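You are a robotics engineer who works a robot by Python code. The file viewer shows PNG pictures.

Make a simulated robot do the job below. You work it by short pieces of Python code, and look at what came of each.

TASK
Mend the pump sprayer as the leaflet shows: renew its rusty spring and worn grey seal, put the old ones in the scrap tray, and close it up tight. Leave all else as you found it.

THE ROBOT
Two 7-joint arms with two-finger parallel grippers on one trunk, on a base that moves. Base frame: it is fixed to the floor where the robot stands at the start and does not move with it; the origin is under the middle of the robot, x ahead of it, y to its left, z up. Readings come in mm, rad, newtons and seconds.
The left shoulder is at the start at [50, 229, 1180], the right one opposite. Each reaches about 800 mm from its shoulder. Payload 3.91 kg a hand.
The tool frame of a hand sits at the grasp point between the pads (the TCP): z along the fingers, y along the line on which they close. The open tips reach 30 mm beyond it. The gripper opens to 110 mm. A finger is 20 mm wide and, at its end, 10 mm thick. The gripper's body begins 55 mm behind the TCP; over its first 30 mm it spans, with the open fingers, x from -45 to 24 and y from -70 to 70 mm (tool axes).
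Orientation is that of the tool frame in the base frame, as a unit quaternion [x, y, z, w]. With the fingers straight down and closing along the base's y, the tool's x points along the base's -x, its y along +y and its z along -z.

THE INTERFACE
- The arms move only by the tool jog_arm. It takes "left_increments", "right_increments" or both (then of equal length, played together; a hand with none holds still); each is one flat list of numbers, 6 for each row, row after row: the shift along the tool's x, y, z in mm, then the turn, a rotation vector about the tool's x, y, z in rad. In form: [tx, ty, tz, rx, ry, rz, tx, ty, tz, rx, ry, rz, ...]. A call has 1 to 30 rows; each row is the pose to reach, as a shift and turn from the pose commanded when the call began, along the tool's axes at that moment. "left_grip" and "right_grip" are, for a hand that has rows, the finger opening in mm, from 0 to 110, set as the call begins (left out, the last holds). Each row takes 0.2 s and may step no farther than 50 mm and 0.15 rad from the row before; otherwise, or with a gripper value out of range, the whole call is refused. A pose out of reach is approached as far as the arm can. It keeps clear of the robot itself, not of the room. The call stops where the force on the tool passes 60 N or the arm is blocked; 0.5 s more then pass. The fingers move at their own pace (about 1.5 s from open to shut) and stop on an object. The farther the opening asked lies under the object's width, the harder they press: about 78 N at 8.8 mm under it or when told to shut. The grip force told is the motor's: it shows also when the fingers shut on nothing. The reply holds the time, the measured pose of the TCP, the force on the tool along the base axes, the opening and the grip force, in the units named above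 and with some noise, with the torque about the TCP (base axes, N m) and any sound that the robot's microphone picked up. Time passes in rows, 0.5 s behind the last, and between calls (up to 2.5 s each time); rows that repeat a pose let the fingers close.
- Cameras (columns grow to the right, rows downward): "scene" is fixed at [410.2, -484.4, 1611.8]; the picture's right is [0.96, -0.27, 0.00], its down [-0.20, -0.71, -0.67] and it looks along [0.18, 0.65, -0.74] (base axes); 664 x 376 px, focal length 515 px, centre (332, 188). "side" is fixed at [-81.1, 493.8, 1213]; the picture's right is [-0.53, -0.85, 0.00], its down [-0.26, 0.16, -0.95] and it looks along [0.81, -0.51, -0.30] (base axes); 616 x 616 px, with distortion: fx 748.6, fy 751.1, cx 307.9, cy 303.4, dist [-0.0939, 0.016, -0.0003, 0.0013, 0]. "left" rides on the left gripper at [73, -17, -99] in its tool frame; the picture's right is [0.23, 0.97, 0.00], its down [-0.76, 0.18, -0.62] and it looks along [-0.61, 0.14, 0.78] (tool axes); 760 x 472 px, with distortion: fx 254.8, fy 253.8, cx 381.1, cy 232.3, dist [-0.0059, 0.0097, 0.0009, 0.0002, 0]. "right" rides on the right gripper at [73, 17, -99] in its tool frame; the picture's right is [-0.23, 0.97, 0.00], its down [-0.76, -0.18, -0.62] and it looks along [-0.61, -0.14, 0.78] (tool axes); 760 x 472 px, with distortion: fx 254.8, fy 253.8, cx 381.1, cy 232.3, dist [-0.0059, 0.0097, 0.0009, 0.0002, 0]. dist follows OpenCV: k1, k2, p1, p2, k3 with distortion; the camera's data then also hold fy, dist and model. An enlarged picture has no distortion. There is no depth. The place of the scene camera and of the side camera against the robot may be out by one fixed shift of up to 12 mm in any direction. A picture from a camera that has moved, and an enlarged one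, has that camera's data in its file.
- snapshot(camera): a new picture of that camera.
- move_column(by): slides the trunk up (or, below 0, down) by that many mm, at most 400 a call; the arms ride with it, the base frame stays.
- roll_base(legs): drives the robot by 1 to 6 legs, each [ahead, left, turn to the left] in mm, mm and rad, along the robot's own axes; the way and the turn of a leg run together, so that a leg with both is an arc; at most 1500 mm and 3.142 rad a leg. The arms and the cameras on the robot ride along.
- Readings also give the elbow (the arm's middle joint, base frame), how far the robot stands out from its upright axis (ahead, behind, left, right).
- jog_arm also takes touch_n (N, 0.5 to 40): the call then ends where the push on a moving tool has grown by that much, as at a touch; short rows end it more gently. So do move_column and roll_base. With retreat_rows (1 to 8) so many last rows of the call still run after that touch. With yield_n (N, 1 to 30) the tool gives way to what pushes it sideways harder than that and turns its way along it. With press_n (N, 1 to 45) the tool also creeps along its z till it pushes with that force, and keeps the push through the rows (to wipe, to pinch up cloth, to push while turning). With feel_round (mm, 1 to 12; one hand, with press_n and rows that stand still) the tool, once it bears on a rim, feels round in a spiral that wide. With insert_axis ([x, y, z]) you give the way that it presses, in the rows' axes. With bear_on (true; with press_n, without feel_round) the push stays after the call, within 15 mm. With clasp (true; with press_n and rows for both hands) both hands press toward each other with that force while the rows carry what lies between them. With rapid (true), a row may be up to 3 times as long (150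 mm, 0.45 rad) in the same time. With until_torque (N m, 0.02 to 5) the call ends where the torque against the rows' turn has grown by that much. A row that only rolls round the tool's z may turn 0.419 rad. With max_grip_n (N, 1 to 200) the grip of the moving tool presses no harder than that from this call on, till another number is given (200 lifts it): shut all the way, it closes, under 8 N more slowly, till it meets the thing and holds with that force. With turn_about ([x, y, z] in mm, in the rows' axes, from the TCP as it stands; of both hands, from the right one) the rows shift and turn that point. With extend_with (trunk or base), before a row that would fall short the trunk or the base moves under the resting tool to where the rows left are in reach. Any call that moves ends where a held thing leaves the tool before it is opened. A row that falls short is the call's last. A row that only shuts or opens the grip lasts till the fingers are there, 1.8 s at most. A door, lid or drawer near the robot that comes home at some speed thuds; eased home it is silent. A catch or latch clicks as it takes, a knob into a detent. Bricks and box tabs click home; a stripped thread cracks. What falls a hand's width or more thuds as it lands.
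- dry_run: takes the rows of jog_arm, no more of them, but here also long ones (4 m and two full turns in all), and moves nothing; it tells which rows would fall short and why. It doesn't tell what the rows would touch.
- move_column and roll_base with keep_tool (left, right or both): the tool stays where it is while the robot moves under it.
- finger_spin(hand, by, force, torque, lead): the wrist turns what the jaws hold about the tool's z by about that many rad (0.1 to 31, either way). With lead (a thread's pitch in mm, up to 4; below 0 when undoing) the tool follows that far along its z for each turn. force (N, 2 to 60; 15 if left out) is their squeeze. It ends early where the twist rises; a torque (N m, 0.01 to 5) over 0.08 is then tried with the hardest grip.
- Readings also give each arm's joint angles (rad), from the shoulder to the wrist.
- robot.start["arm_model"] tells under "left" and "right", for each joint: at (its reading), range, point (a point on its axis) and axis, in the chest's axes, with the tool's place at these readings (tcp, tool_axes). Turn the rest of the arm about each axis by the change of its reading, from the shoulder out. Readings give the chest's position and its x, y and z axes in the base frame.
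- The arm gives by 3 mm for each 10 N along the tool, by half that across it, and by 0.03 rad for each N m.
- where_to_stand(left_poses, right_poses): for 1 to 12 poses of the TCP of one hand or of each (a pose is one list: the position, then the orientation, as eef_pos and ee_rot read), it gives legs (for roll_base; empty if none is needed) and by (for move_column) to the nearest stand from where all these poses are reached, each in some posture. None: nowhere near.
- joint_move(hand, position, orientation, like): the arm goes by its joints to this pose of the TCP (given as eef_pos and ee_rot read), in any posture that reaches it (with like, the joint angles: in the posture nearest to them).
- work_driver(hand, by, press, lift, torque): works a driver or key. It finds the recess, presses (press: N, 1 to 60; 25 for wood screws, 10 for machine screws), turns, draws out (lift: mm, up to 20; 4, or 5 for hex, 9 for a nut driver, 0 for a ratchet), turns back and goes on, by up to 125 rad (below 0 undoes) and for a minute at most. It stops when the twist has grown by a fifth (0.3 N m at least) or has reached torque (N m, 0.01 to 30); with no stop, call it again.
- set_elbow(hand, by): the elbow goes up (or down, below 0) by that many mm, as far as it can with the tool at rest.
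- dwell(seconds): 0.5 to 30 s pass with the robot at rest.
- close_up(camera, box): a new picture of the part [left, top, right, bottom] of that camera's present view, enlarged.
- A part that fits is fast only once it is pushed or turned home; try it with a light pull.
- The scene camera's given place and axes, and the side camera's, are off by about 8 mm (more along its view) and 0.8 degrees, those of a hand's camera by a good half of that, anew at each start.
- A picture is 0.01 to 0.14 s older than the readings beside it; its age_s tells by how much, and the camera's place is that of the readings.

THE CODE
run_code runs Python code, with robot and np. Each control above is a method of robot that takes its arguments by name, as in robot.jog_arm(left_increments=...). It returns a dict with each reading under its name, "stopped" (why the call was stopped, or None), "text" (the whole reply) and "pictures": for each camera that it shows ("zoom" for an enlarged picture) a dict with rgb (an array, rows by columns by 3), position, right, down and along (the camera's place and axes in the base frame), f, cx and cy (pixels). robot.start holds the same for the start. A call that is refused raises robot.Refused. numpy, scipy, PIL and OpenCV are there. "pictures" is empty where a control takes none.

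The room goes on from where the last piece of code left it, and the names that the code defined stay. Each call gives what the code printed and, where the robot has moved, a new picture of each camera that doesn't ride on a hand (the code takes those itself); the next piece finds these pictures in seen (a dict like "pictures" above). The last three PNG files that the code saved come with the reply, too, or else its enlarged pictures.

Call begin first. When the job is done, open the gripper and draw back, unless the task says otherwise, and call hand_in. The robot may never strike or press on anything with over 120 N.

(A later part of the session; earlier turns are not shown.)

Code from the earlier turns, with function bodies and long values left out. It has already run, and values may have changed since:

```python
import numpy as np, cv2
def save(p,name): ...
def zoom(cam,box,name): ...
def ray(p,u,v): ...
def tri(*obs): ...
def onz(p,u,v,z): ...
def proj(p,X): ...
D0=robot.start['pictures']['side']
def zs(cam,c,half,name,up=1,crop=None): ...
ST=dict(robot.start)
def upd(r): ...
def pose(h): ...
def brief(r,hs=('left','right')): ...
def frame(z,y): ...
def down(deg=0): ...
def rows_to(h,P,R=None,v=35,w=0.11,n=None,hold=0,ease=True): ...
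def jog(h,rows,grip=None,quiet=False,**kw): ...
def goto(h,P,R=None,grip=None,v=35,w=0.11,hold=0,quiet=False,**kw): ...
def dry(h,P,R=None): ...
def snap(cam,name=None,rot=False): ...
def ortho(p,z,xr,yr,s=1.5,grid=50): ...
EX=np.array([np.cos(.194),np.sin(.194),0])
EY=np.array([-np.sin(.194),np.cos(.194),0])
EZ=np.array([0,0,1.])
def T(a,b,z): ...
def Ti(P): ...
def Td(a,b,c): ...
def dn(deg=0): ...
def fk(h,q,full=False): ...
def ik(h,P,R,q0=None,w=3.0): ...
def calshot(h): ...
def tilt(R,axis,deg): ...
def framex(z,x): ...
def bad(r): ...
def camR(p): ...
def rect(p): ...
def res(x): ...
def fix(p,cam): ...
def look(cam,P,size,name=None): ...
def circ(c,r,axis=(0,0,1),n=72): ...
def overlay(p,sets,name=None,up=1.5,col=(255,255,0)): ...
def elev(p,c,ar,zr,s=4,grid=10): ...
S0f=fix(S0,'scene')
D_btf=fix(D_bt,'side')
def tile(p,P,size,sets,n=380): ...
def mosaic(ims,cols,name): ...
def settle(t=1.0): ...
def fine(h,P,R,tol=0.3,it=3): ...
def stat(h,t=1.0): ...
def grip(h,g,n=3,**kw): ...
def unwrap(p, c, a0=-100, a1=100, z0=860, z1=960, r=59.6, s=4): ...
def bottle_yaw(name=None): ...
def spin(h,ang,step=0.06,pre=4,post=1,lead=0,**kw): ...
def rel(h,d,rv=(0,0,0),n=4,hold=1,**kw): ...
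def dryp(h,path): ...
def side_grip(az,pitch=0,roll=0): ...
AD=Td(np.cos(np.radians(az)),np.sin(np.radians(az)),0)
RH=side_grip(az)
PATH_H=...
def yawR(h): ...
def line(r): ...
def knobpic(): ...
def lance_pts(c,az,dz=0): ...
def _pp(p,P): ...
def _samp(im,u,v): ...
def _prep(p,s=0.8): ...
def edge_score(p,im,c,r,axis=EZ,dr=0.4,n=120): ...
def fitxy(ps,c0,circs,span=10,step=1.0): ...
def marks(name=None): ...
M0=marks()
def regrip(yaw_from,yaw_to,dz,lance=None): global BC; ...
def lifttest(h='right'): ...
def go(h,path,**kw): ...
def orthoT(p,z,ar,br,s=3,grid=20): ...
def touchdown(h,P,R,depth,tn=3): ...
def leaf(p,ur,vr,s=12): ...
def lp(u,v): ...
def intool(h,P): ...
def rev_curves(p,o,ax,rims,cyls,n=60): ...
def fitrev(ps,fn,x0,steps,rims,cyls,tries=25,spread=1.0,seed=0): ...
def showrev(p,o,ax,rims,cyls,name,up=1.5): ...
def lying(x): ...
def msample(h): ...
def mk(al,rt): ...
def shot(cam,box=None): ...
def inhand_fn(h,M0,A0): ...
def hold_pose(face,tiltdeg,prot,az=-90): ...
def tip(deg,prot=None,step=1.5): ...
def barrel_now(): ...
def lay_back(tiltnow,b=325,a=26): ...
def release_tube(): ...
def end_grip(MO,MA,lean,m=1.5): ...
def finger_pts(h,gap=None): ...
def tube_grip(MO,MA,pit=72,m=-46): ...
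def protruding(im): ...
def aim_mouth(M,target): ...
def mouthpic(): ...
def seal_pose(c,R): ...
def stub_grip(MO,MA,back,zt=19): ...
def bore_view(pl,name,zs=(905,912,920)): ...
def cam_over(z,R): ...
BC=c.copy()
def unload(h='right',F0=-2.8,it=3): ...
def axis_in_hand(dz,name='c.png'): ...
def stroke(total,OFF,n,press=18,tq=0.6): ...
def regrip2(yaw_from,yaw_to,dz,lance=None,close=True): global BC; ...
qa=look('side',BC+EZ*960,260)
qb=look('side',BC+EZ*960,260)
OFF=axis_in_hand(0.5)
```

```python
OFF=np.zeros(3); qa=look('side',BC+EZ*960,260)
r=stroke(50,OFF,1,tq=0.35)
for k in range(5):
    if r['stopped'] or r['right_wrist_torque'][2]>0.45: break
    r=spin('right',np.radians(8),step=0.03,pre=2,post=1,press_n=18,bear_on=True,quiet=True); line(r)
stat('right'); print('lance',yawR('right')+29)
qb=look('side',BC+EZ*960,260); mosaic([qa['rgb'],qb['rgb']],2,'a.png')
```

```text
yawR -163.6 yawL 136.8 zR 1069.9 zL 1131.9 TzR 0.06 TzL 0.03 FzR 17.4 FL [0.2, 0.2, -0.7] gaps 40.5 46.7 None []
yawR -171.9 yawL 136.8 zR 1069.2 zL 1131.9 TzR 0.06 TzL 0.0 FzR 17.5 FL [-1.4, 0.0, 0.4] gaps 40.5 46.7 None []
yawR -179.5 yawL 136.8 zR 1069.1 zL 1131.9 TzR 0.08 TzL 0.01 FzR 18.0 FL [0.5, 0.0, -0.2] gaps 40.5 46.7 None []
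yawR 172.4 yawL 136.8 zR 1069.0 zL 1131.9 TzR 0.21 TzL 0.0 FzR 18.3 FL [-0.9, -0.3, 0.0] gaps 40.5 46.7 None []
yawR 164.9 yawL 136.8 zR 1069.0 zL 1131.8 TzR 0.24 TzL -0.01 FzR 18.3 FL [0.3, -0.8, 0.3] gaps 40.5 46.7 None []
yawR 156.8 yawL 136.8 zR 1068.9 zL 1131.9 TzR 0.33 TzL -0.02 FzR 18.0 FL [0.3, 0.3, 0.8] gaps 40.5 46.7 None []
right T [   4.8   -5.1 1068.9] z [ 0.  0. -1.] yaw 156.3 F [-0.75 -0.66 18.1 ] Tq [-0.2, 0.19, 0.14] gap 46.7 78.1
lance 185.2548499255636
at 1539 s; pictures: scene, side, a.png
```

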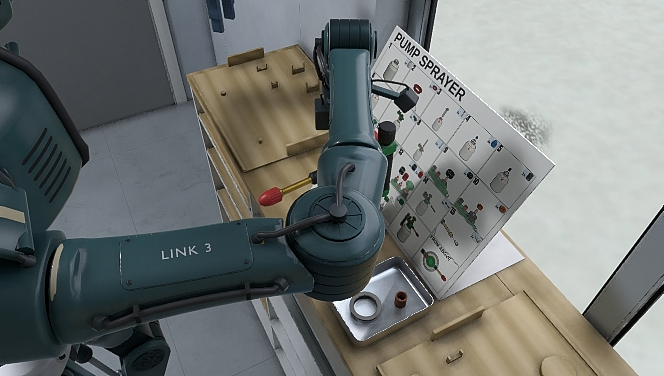

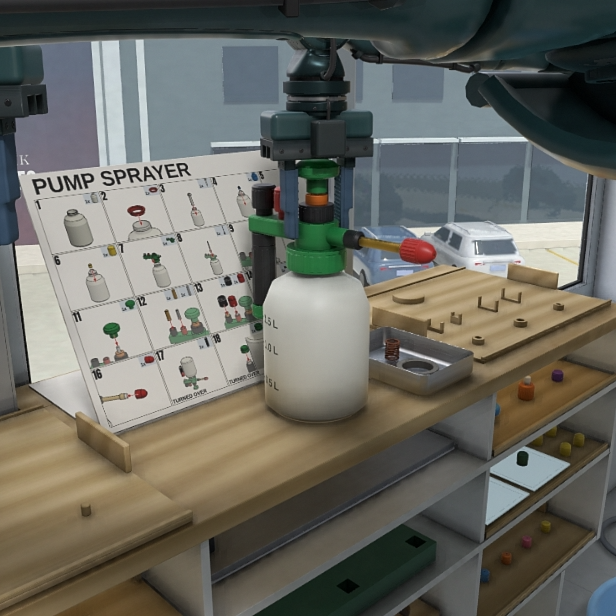

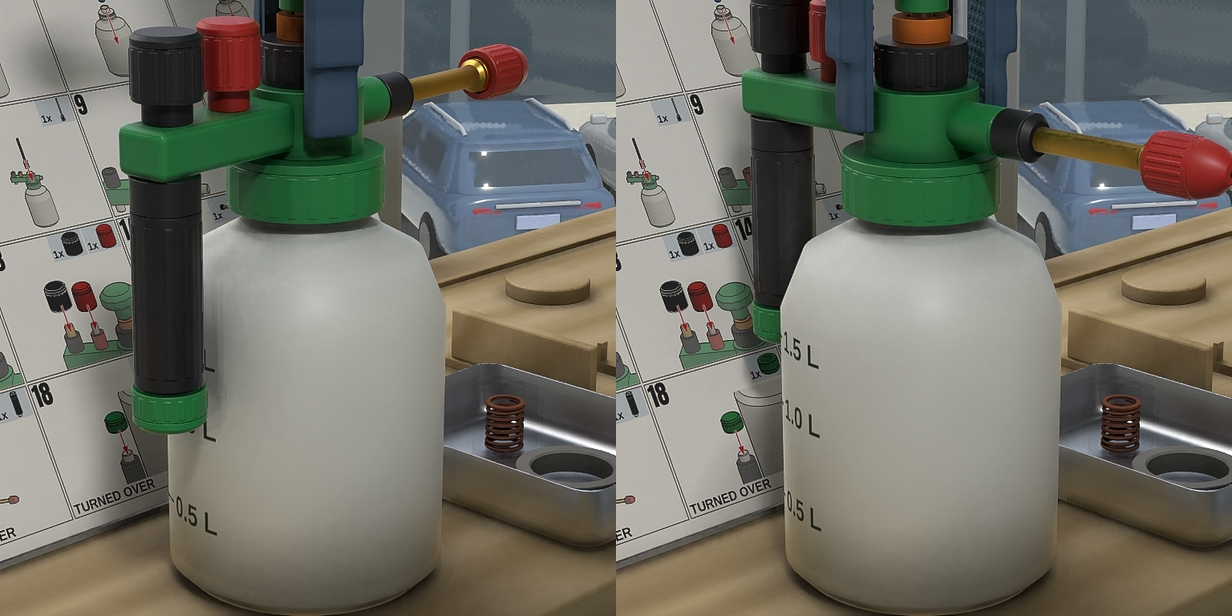

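```python
def unwrap(p,c,ph=(0,360),zr=(860,965),s=3,r=59.5):
    PH,Z=np.meshgrid(np.radians(np.arange(ph[0],ph[1],1/s)),np.arange(zr[1],zr[0],-1/s))
    N=np.cos(PH)[...,None]*EX+np.sin(PH)[...,None]*EY; P=np.array([c[0],c[1],0])+N*r+Z[...,None]*EZ
    u,v=_pp(p,P); vis=((p['position']-P)*N).sum(-1)>0; u[~vis]=-9
    im=cv2.remap(np.ascontiguousarray(p['rgb']),u.astype('f4'),v.astype('f4'),cv2.INTER_CUBIC)
    for g in range(int(ph[0]),int(ph[1]),10):
        k=int((g-ph[0])*s); im[::4,k]=(0,255,255); cv2.putText(im,str(g),(k+2,12),0,0.35,(255,0,0),1)
    return im
for k in ('S0','S0f','M0','PL_marks0','REF'):
    print(k, Ti(globals()[k]['position']), globals()[k]['rgb'].shape)
P,R=pose('right'); c=P.copy()
mosaic([unwrap(S0f,T(0,0,0),(40,260),s=4),unwrap(M0,T(0,0,0),(40,260),s=4),unwrap(qb,c,(40,260),s=4)],1,'a.png')
```

```text
S0 [-280.053 -508.855 1611.8  ] (376, 664, 3)
S0f [-277.123 -504.322 1620.303] (376, 664, 3)
M0 [-176.128  237.627 1055.046] (473, 760, 3)
PL_marks0 [-176.128  237.627 1055.046] (473, 760, 3)
REF [-123.589  -93.732 1338.5  ] (473, 760, 3)
at 1539 s; pictures: a.png
```

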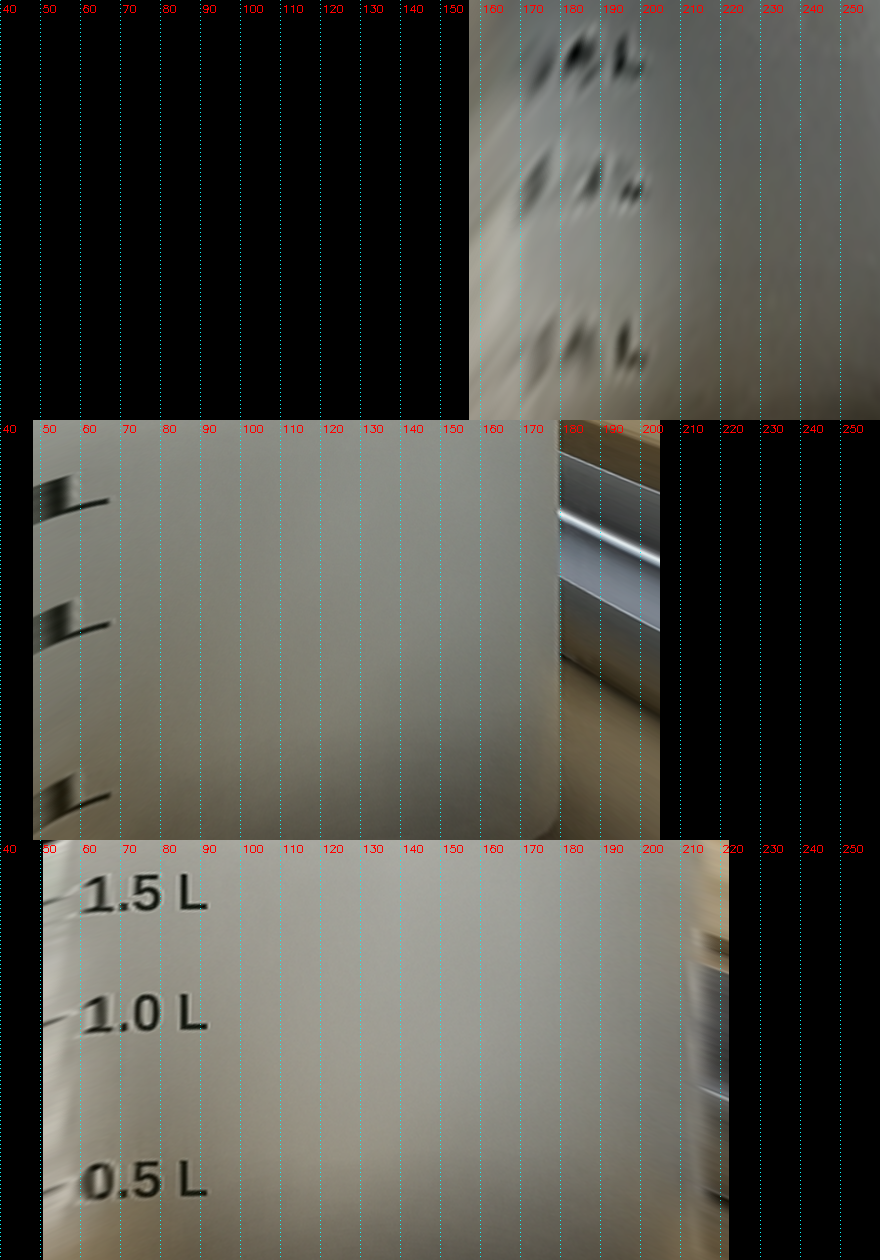

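```python
print(D0['rgb'].shape,D_btf['rgb'].shape)
unload(F0=0.0); AX=pose('right')[0].copy(); AX[2]=0; print(Ti(AX))
path=[(T(-70,280,1070),side_grip(-48,50)),(AX-AD*170+EZ*1010,side_grip(-50,15)),(AX-AD*120+EZ*999,RH)]
r=dryp('left',path+[(AX-AD*15+EZ*997,RH),(AX-AD*15+EZ*975,RH)])
go('left',path,v=22,grip=110); stat('left'); print(ST['left_joint angles'],ST['left_elbow'])
r=upd(robot.set_elbow(hand='left',by=130)); print(r['stopped'],r['left_joint angles'],r['left_elbow']); stat('left'); stat('right')
pl=look('left',AX+EZ*1000,260,'a.png')
mosaic([unwrap(D_btf,T(0,0,0),(100,260),s=4),unwrap(D0,T(0,0,0),(100,260),s=4)],1,'b.png')
```

```text
(616, 616, 3) (616, 616, 3)
right T [   4.6   -5.5 1069.1] z [-0.002  0.001 -1.   ] yaw 156.0 F [1.35 1.08 2.56] Tq [0.0, -0.01, -0.01] gap 46.7 77.8
[ 4.627 -5.495  0.   ]
dry left every row is in reach
left T [-73.3  86.7 997.6] z [ 0.639 -0.769 -0.002] yaw 129.7 F [ 0.1  -0.36 -0.31] Tq [-0.02, -0.02, -0.02] gap 109.9 0.0
[0.168, 0.707, -0.812, 1.977, -2.88, -0.023, 0.339] [112.7, 438.8, 1023.8]
None [1.091, 0.836, -1.96, 1.974, -1.379, -0.695, -0.721] [242.6, 491.0, 1152.5]
left T [-72.2  85.8 997.4] z [ 0.639 -0.769 -0.   ] yaw 129.7 F [ 0.07 -0.28 -0.13] Tq [-0.02, -0.01, -0.03] gap 109.9 0.0
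right T [   5.2   -6.2 1067.9] z [-0.004  0.001 -1.   ] yaw 156.0 F [-0.82  1.31 -0.14] Tq [0.05, 0.05, 0.0] gap 46.7 77.7
at 1557 s; pictures: scene, side, a.png, b.png
```

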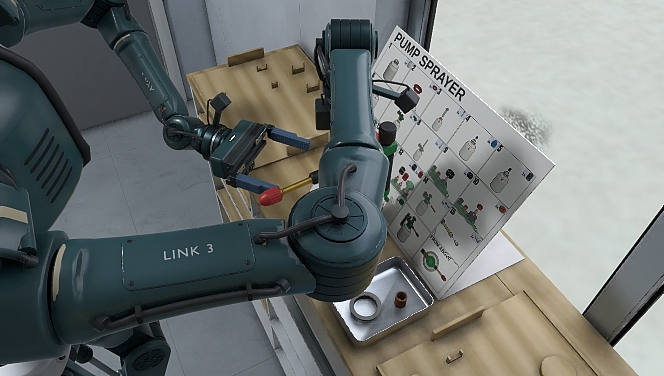

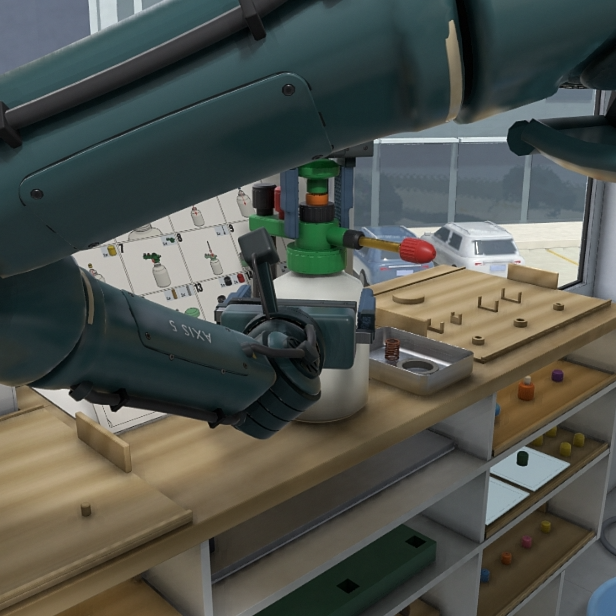

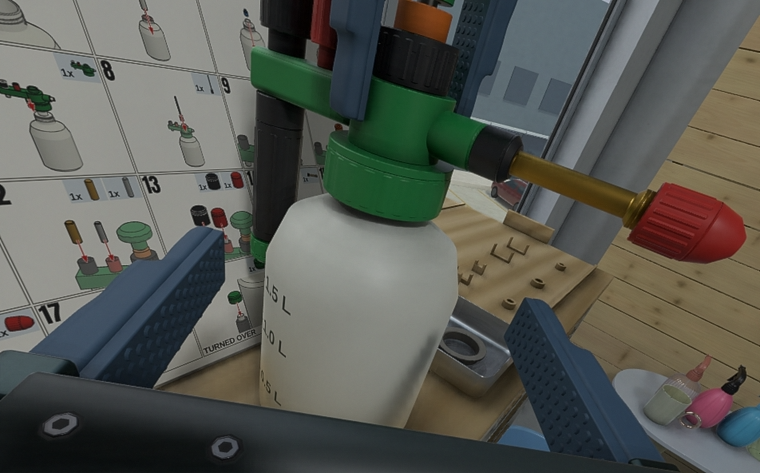

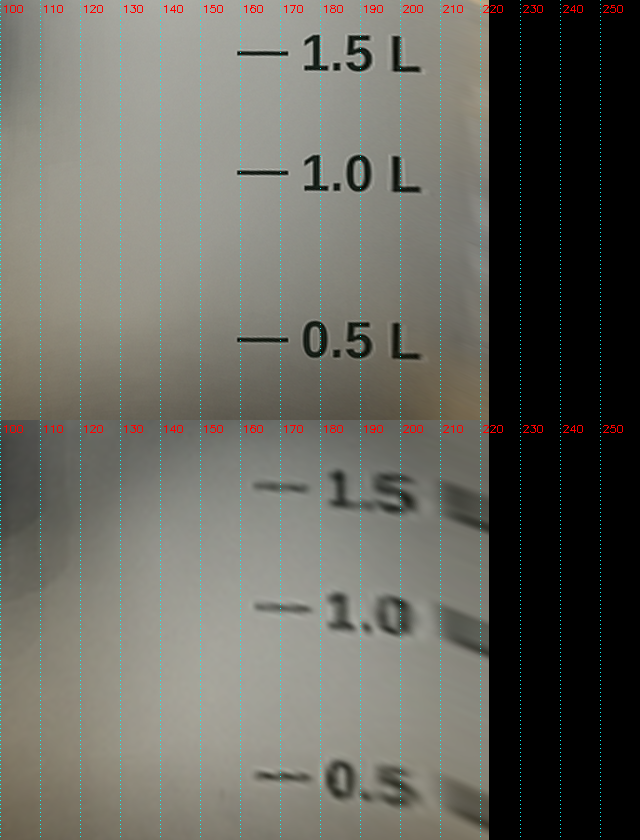

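```python
def axis_left(name):
    settle(); P,R=pose('left'); pl=look('left',AX+EZ*1010,170)
    x,(o,ax),s=fitrev(pl,lambda x:(AX+R.apply([0,1,0])*x[0]+AD*x[1],EZ),[0,0],[3,2],[],[(1007,1023,32.9),(1032,1040,24.1)])
    showrev(pl,o,ax,[(1028,32.7,'near'),(987,50,'near')],[(1007,1023,32.9),(1032,1040,24.1),(900,960,59.6)],name)
    t=intool('left',o+EZ*P[2]); print('axis in left tool',t,x); return t
t=axis_left('b.png')
P,R=pose('left')
r=goto('left',P+R.apply([0,t[1],0])+AD*60+EZ*(998-P[2]),RH,v=8,touch_n=3,quiet=True); print(r['stopped']); stat('left')
t=axis_left('a.png')
```

```text
axis in left tool [  0.153  -0.137 120.596] [0.41  1.327]
None
left T [-33.6  41.1 997.4] z [ 0.645 -0.764 -0.005] yaw 130.1 F [0.28 0.14 0.07] Tq [0.03, 0.01, 0.04] gap 109.9 0.1
axis in left tool [ 0.281  0.373 61.034] [-0.421  0.72 ]
at 1564 s; pictures: scene, side, b.png, a.png
```

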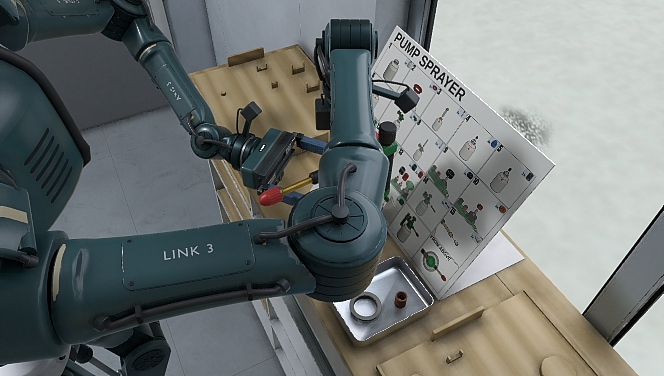

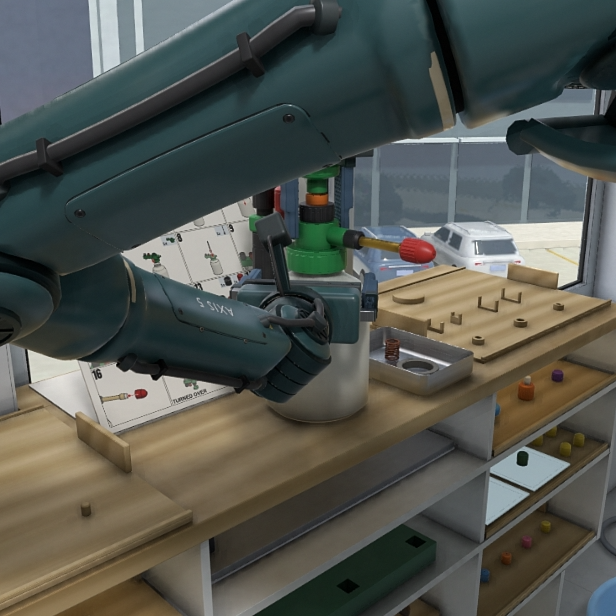

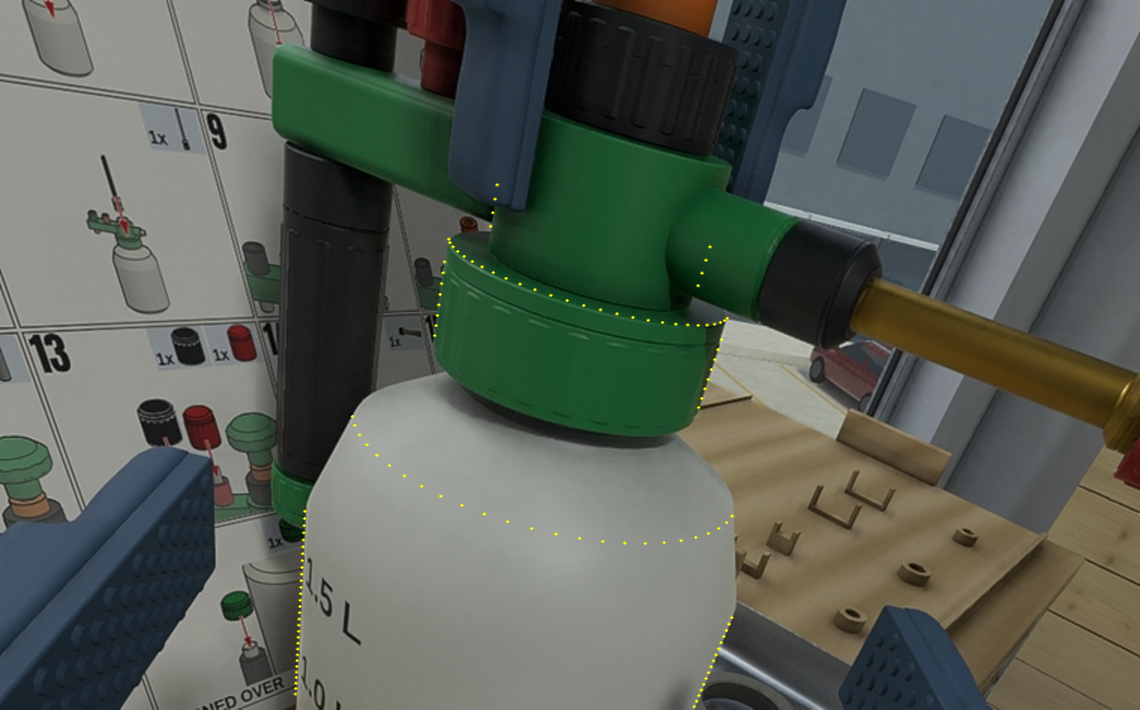

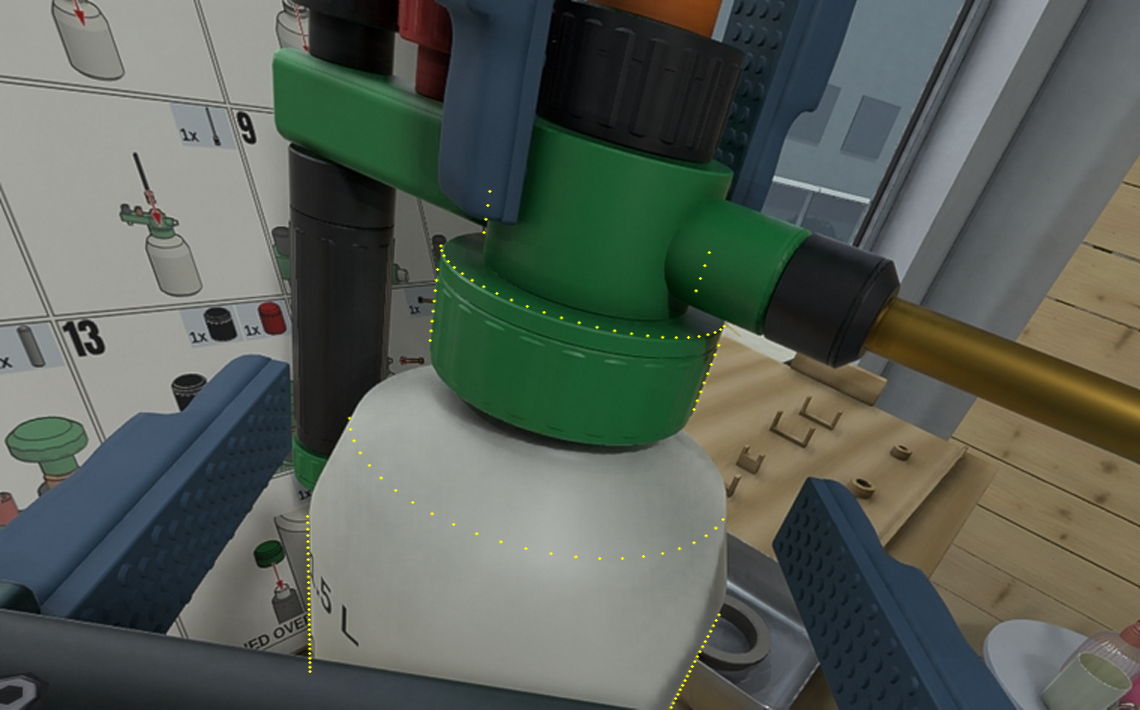

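```python
P,R=pose('left')
r=rel('left',R.apply([0,t[1],t[2]-15]),n=10,hold=1,touch_n=3,quiet=True); print(r['stopped']); stat('left')
r=rel('left',[0,0,-22],n=15,hold=0,touch_n=3,quiet=True); print(r['stopped']); stat('left'); stat('right')
pl=shot('left'); save(pl,'a.png')
```

```text
None
left T [ -3.6   5.3 997.9] z [ 0.644 -0.765 -0.005] yaw 130.1 F [-0.29 -0.36 -0.16] Tq [0.02, -0.03, 0.02] gap 109.9 0.0
stopped in row 14 (left hand): the force on the tool changed by as much as was asked; the commanded pose now lies on the row's line, as far along as the tool got
left T [ -5.3   5.5 982.3] z [ 0.648 -0.762 -0.003] yaw 130.4 F [ 1.31  1.59 -0.22] Tq [-0.02, -0.03, 0.07] gap 109.9 0.0
right T [   5.2   -6.4 1067.8] z [-0.002  0.001 -1.   ] yaw 156.0 F [-1.73 -0.6   0.16] Tq [0.01, 0.01, 0.05] gap 46.7 78.2
at 1573 s; pictures: scene, side, a.png
```

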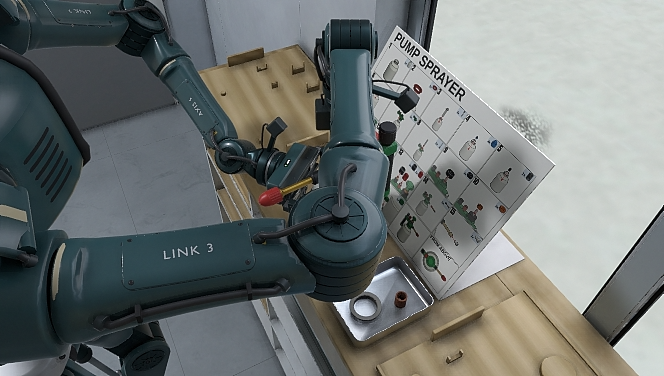

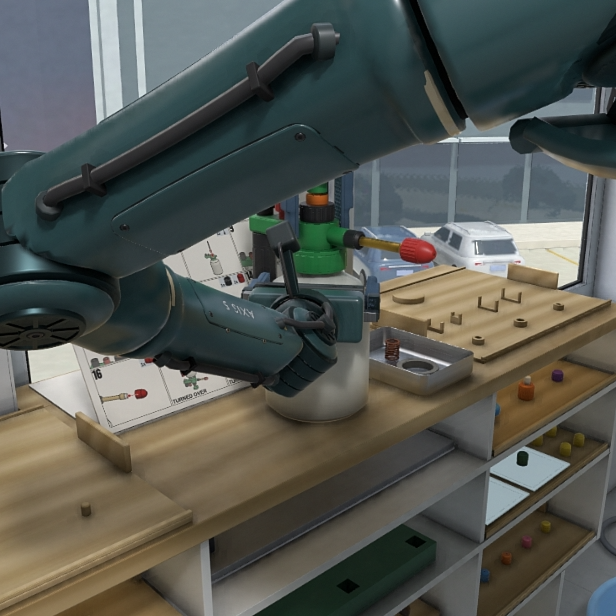

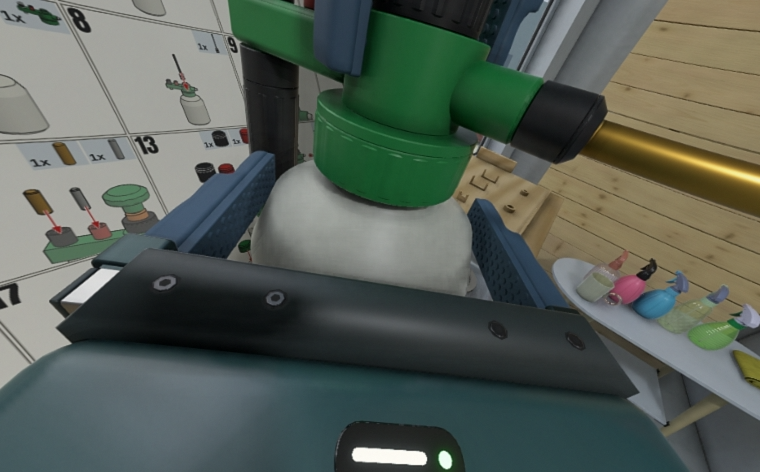

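```python
P,R=pose('left'); LL=R.apply([0,-1,0])
rel('left',LL*0.7,n=2,hold=1,quiet=True)
for k in range(6):
    r=rel('left',[0,0,-2.5],n=3,hold=1,quiet=True); r=settle(); F=np.array(r['left_mean force']); print(k,np.round(Ti(pose('left')[0]),1),'F lat %.1f fwd %.1f z %.1f'%(F@LL,F@AD,F[2]),'FR',r['right_mean force'],r['left_finger_gap'])
    if F[2]>22: break
grip('left',90,n=6,max_grip_n=200,quiet=True); stat('left'); stat('right')
```

```text
0 [ -5.2   5.6 982. ] F lat -1.1 fwd -0.0 z 3.7 FR [-0.02, 0.14, -0.11] 109.9
1 [ -3.3   4.7 980.9] F lat -1.0 fwd -3.1 z 9.2 FR [2.1, -0.5, 0.25] 109.9
2 [ -3.4   4.7 980.7] F lat -0.2 fwd -2.8 z 14.1 FR [2.38, -0.42, 0.04] 109.9
3 [ -3.4   4.7 980.6] F lat -0.5 fwd -3.3 z 15.7 FR [2.8, -0.41, 0.3] 110.0
4 [ -4.2   4.2 980.3] F lat -0.8 fwd -3.6 z 20.1 FR [3.5, -0.76, -0.1] 110.0
5 [ -4.1   4.2 980.2] F lat -1.0 fwd -4.6 z 23.3 FR [3.75, -0.55, 0.11] 110.0
left T [ -4.1   4.1 979.9] z [ 0.64  -0.768  0.036] yaw 129.8 F [-4.88  2.12 23.61] Tq [-0.21, -0.21, -0.08] gap 109.4 74.0
right T [   3.8   -7.3 1068.8] z [ 0.  0. -1.] yaw 156.0 F [ 4.21 -1.8  -0.12] Tq [0.0, 0.01, 0.08] gap 46.7 78.1
at 1589 s; pictures: scene, side
```

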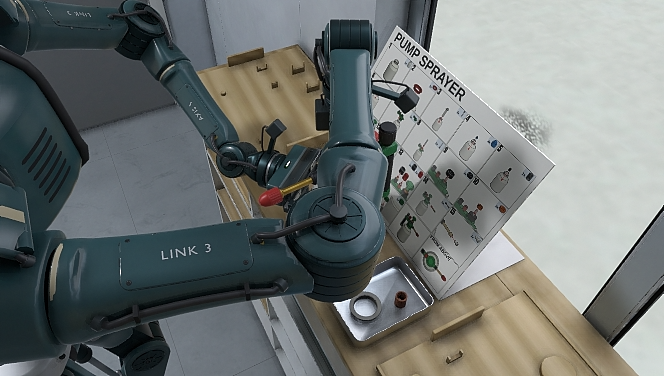

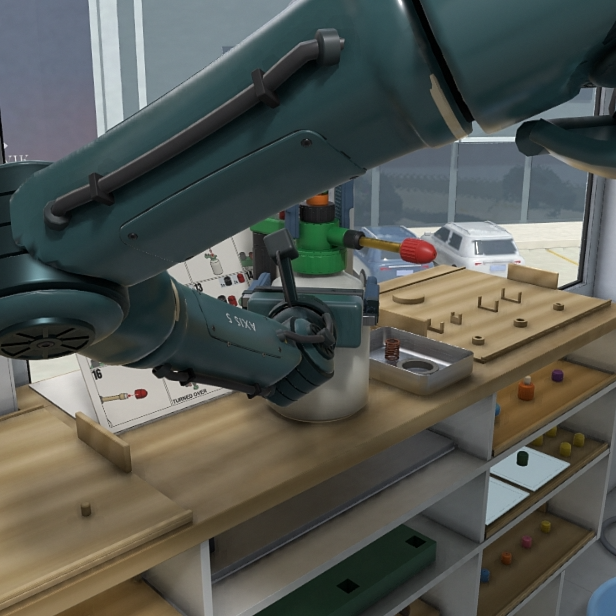

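```python
LC=[(28,42,10.3),(44,55,11.0),(62,95,4.4)]
def lance_az(az0,z0=1043.5,name=None,freez=False):
    P,R=pose('right'); c=np.array([P[0],P[1],0]); pl=shot('left')
    fn=lambda x:(c+EZ*(z0+(x[1] if freez else 0*x[1])),Td(np.cos(np.radians(x[0])),np.sin(np.radians(x[0])),0))
    x,(o,ax),s=fitrev(pl,fn,[az0,0],[5,3],[],LC,tries=10)
    if name: showrev(pl,o,ax,[],LC,name)
    return x,s
print(lance_az(185,name='a.png',freez=True))
```

```text
(array([189.431,  -3.199]), np.float64(1.521438479423523))
at 1589 s; pictures: a.png
```

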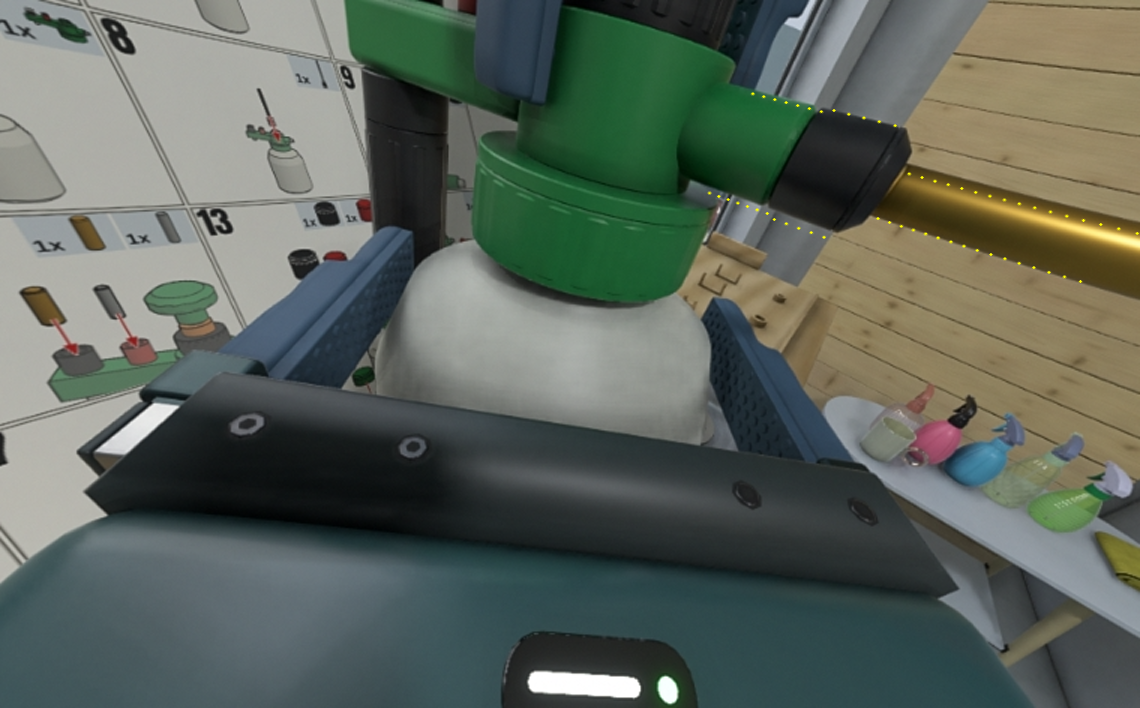

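```python
def nozzle_px():
    q=shot('side',[320,200,460,300]); im=q['rgb'].astype(int); m=((im[...,0]>90)&(im[...,0]>2.0*im[...,1])&(im[...,0]>1.9*im[...,2])).astype('u1')
    n,lab,st,ce=cv2.connectedComponentsWithStats(m); k=1+np.argmax(st[1:,4]); return q,ce[k],st[k]
def lance_side(R0=None):
    q,(u,v),st=nozzle_px(); d=q['along']+q['right']*(u-q['cx'])/q['f']+q['down']*(v-q['cy'])/q.get('fy',q['f'])
    c=pose('right')[0]; o=q['position']; d2=d[:2]/np.linalg.norm(d[:2]); w=(o-c)[:2]
    R0=R0 or RN; b=w@d2; s=-b-np.sqrt(b*b-(w@w-R0*R0)); p=w+d2*s
    return np.degrees(np.arctan2(p@EY[:2],p@EX[:2]))%360
for R0 in (110,115,120,125,130): print(R0,lance_side(R0))
```

```text
110 204.6185419984825
115 196.74184116891382
120 191.37910655674648
125 187.19810209001162
130 183.7538351626368
at 1589 s; pictures: 2109_zoom.png, 2110_zoom.png, 2111_zoom.png
```

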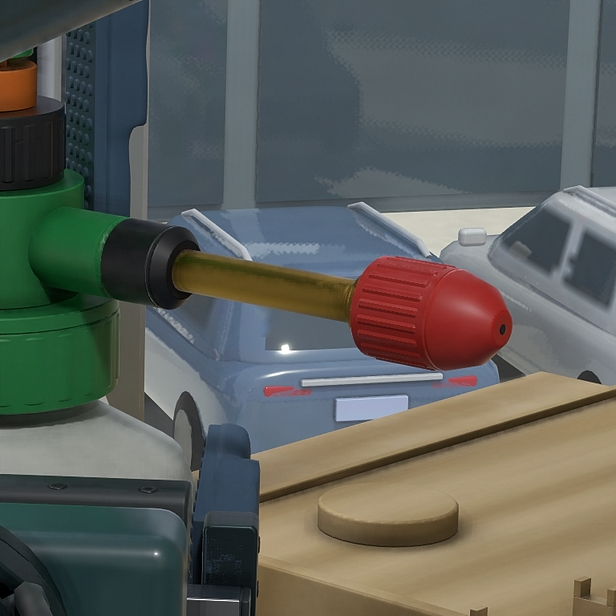

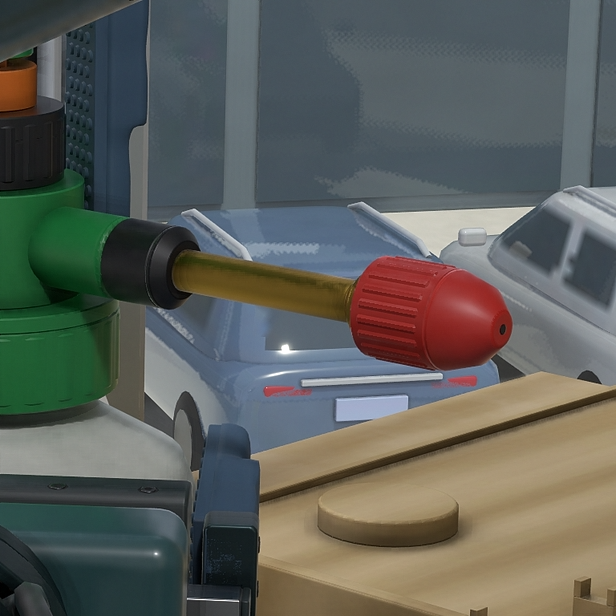

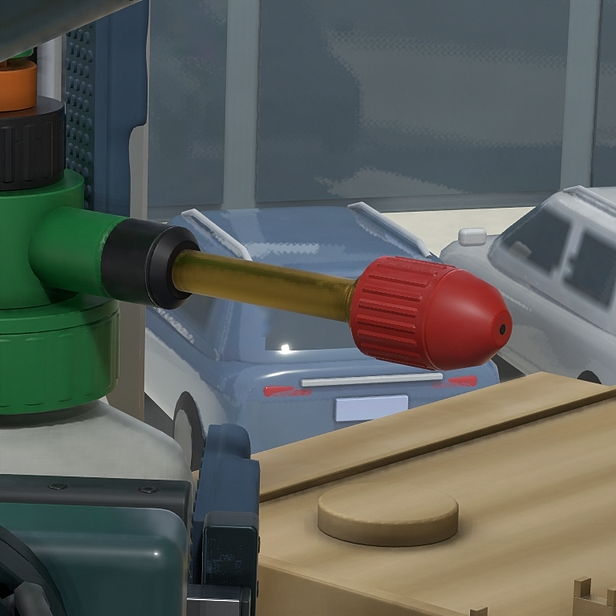

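```python
RN=128.0; LOG=[]
def tstep(deg):
    r=spin('right',np.radians(deg),step=0.02,pre=0,post=1,quiet=True)
    la=lance_side(); LOG.append((yawR('right'),yawR('left'),la,r['right_wrist_torque'][2],r['left_wrist_torque'][2]))
    print('lance %.1f rel %.1f |'%(la,la-yawR('left')+129.8),end=' '); line(r); return r
print(lance_side())
for k in range(7):
    r=tstep(4)
    if r['stopped'] or r['right_wrist_torque'][2]>2.0 or 'heard' in r['text']: break
save(shot('left'),'a.png'); look('right',pose('right')[0]-EZ*30,150,'b.png');
```

```text
185.06340820295728
lance 182.2 rel 182.4 | yawR 153.1 yawL 129.5 zR 1068.7 zL 979.9 TzR 0.55 TzL -0.31 FzR 0.2 FL [-4.5, 3.0, 24.2] gaps 109.4 46.7 None []
lance 178.0 rel 178.8 | yawR 149.2 yawL 129.0 zR 1068.8 zL 980.0 TzR 0.62 TzL -0.5 FzR -0.3 FL [-5.7, 2.6, 23.2] gaps 109.4 46.7 None []
lance 174.1 rel 175.1 | yawR 145.5 yawL 128.8 zR 1068.7 zL 979.9 TzR 0.69 TzL -0.63 FzR 0.6 FL [-4.0, 2.2, 23.3] gaps 109.4 46.7 None []
lance 170.3 rel 171.6 | yawR 141.8 yawL 128.5 zR 1068.7 zL 979.9 TzR 0.9 TzL -0.73 FzR 0.3 FL [-4.2, 2.5, 23.2] gaps 109.4 46.7 None []
lance 166.7 rel 168.2 | yawR 138.1 yawL 128.4 zR 1068.7 zL 980.0 TzR 0.97 TzL -0.84 FzR -0.9 FL [-3.7, 3.2, 24.1] gaps 109.4 46.7 None []
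lance 162.9 rel 164.4 | yawR 134.2 yawL 128.3 zR 1069.7 zL 979.2 TzR 1.14 TzL -0.95 FzR 0.8 FL [-3.0, 2.5, 22.9] gaps 109.4 46.7 None []
lance 159.9 rel 161.9 | yawR 130.6 yawL 127.8 zR 1069.7 zL 979.2 TzR 1.26 TzL -1.11 FzR 1.4 FL [-3.0, 3.4, 23.1] gaps 109.4 46.7 None []
at 1597 s; pictures: scene, side, a.png, b.png
```

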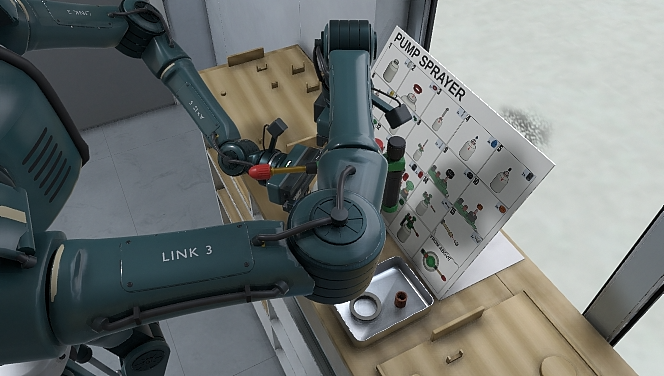

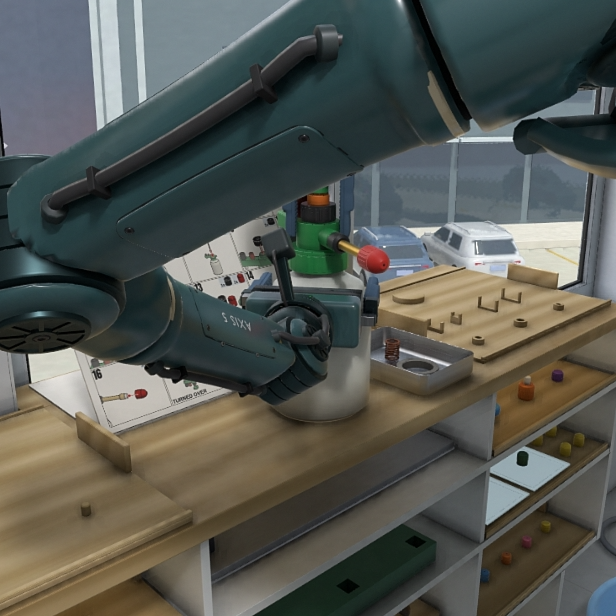

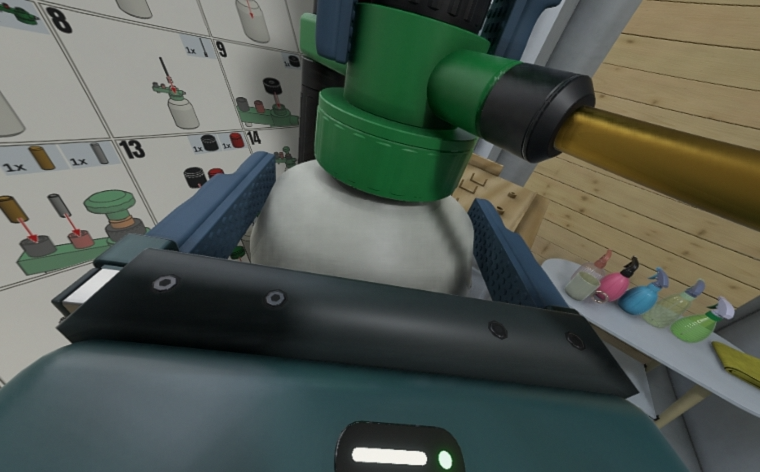

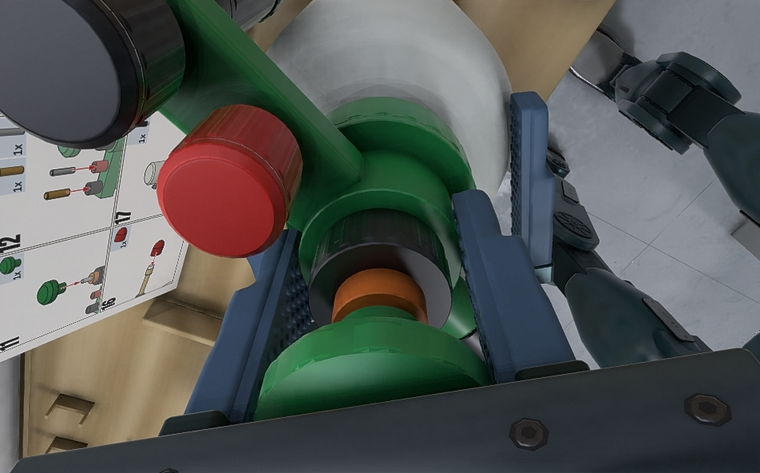

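```python
for k in range(6):
    r=tstep(3)
    if r['stopped'] or r['right_wrist_torque'][2]>2.6 or 'heard' in r['text'] or LOG[-1][2]<148.5: break
save(shot('left'),'a.png'); look('right',pose('right')[0]-EZ*30,150,'b.png');
```

```text
lance 156.9 rel 158.9 | yawR 127.8 yawL 127.8 zR 1069.7 zL 979.2 TzR 1.38 TzL -1.26 FzR -0.1 FL [-2.9, 3.7, 22.7] gaps 109.4 46.7 None []
lance 154.4 rel 156.6 | yawR 125.1 yawL 127.6 zR 1069.6 zL 979.2 TzR 1.47 TzL -1.33 FzR 0.2 FL [-2.8, 3.2, 23.0] gaps 109.4 46.7 None []
lance 151.7 rel 154.0 | yawR 122.2 yawL 127.5 zR 1069.6 zL 979.2 TzR 1.58 TzL -1.33 FzR -0.6 FL [-2.5, 3.8, 22.7] gaps 109.4 46.7 None []
lance 148.9 rel 151.4 | yawR 119.7 yawL 127.3 zR 1069.6 zL 979.2 TzR 1.67 TzL -1.59 FzR 0.6 FL [-2.3, 4.1, 22.0] gaps 109.4 46.7 None []
lance 147.0 rel 149.7 | yawR 116.7 yawL 127.2 zR 1069.6 zL 979.2 TzR 1.86 TzL -1.61 FzR 0.2 FL [-2.1, 4.6, 22.4] gaps 109.4 46.7 None []
at 1602 s; pictures: scene, side, a.png, b.png
```

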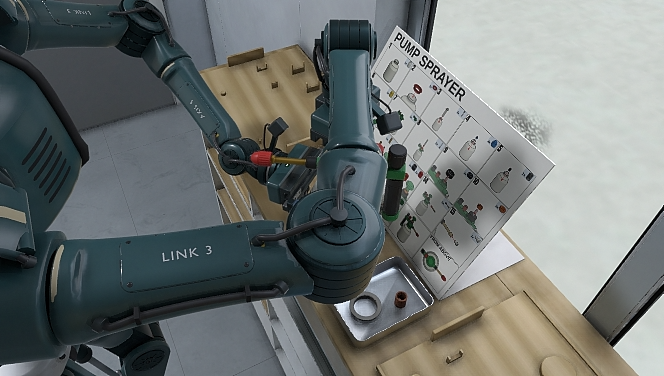

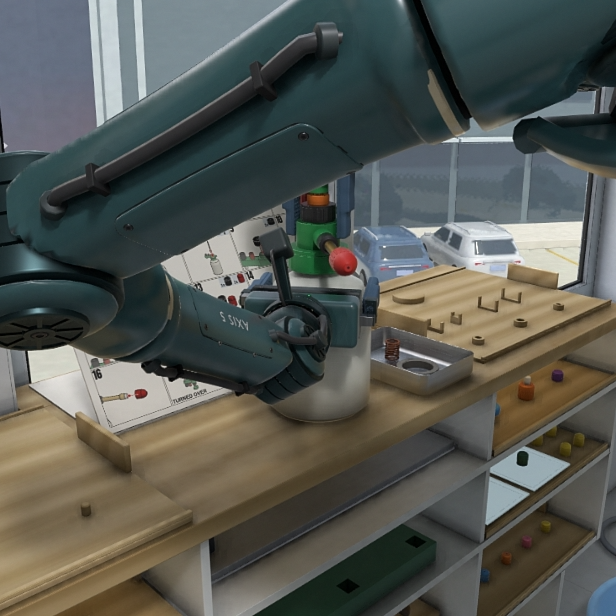

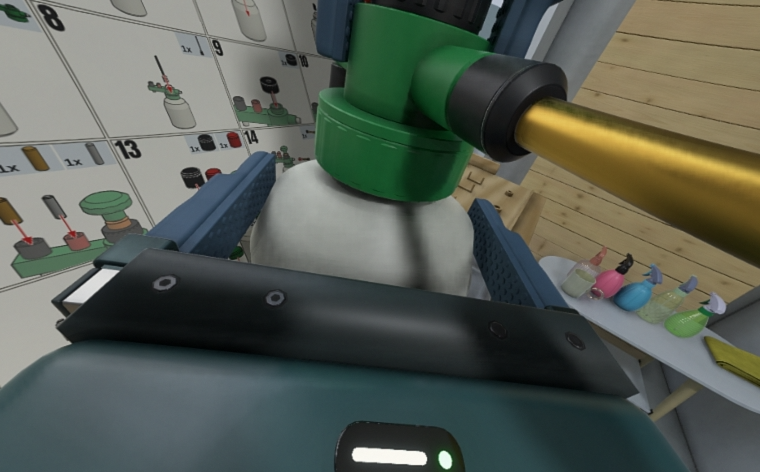

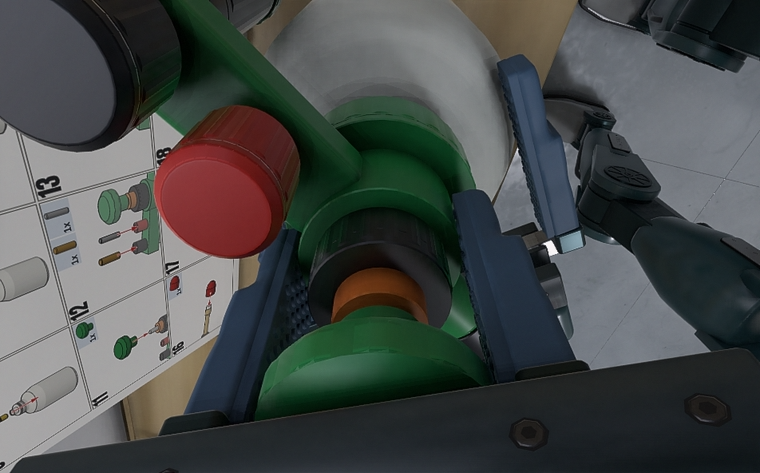

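```python
for k in range(2):
    r=settle(2.0); print('lance %.1f'%lance_side(),end=' '); line(r)
for k in range(5):
    tz=ST['right_wrist_torque'][2]
    if abs(tz)<0.15: break
    r=spin('right',-float(np.clip(tz*0.05,-0.02,0.05)),step=0.02,pre=0,post=2,quiet=True); r=settle(); print('lance %.1f'%lance_side(),end=' '); line(r)
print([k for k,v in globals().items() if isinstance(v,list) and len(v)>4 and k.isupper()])
save(shot('left'),'a.png')
```

```text
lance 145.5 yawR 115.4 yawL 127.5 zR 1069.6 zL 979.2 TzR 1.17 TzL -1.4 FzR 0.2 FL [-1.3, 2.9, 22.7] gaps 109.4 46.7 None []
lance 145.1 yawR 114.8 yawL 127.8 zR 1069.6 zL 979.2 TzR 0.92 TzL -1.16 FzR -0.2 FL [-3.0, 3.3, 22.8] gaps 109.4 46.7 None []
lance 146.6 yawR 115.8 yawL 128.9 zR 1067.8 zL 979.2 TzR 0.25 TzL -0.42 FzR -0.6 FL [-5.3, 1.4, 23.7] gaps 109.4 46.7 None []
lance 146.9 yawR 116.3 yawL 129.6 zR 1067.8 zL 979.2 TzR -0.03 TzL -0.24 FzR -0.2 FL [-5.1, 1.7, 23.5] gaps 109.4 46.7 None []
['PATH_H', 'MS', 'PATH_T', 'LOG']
at 1610 s; pictures: scene, side, a.png
```

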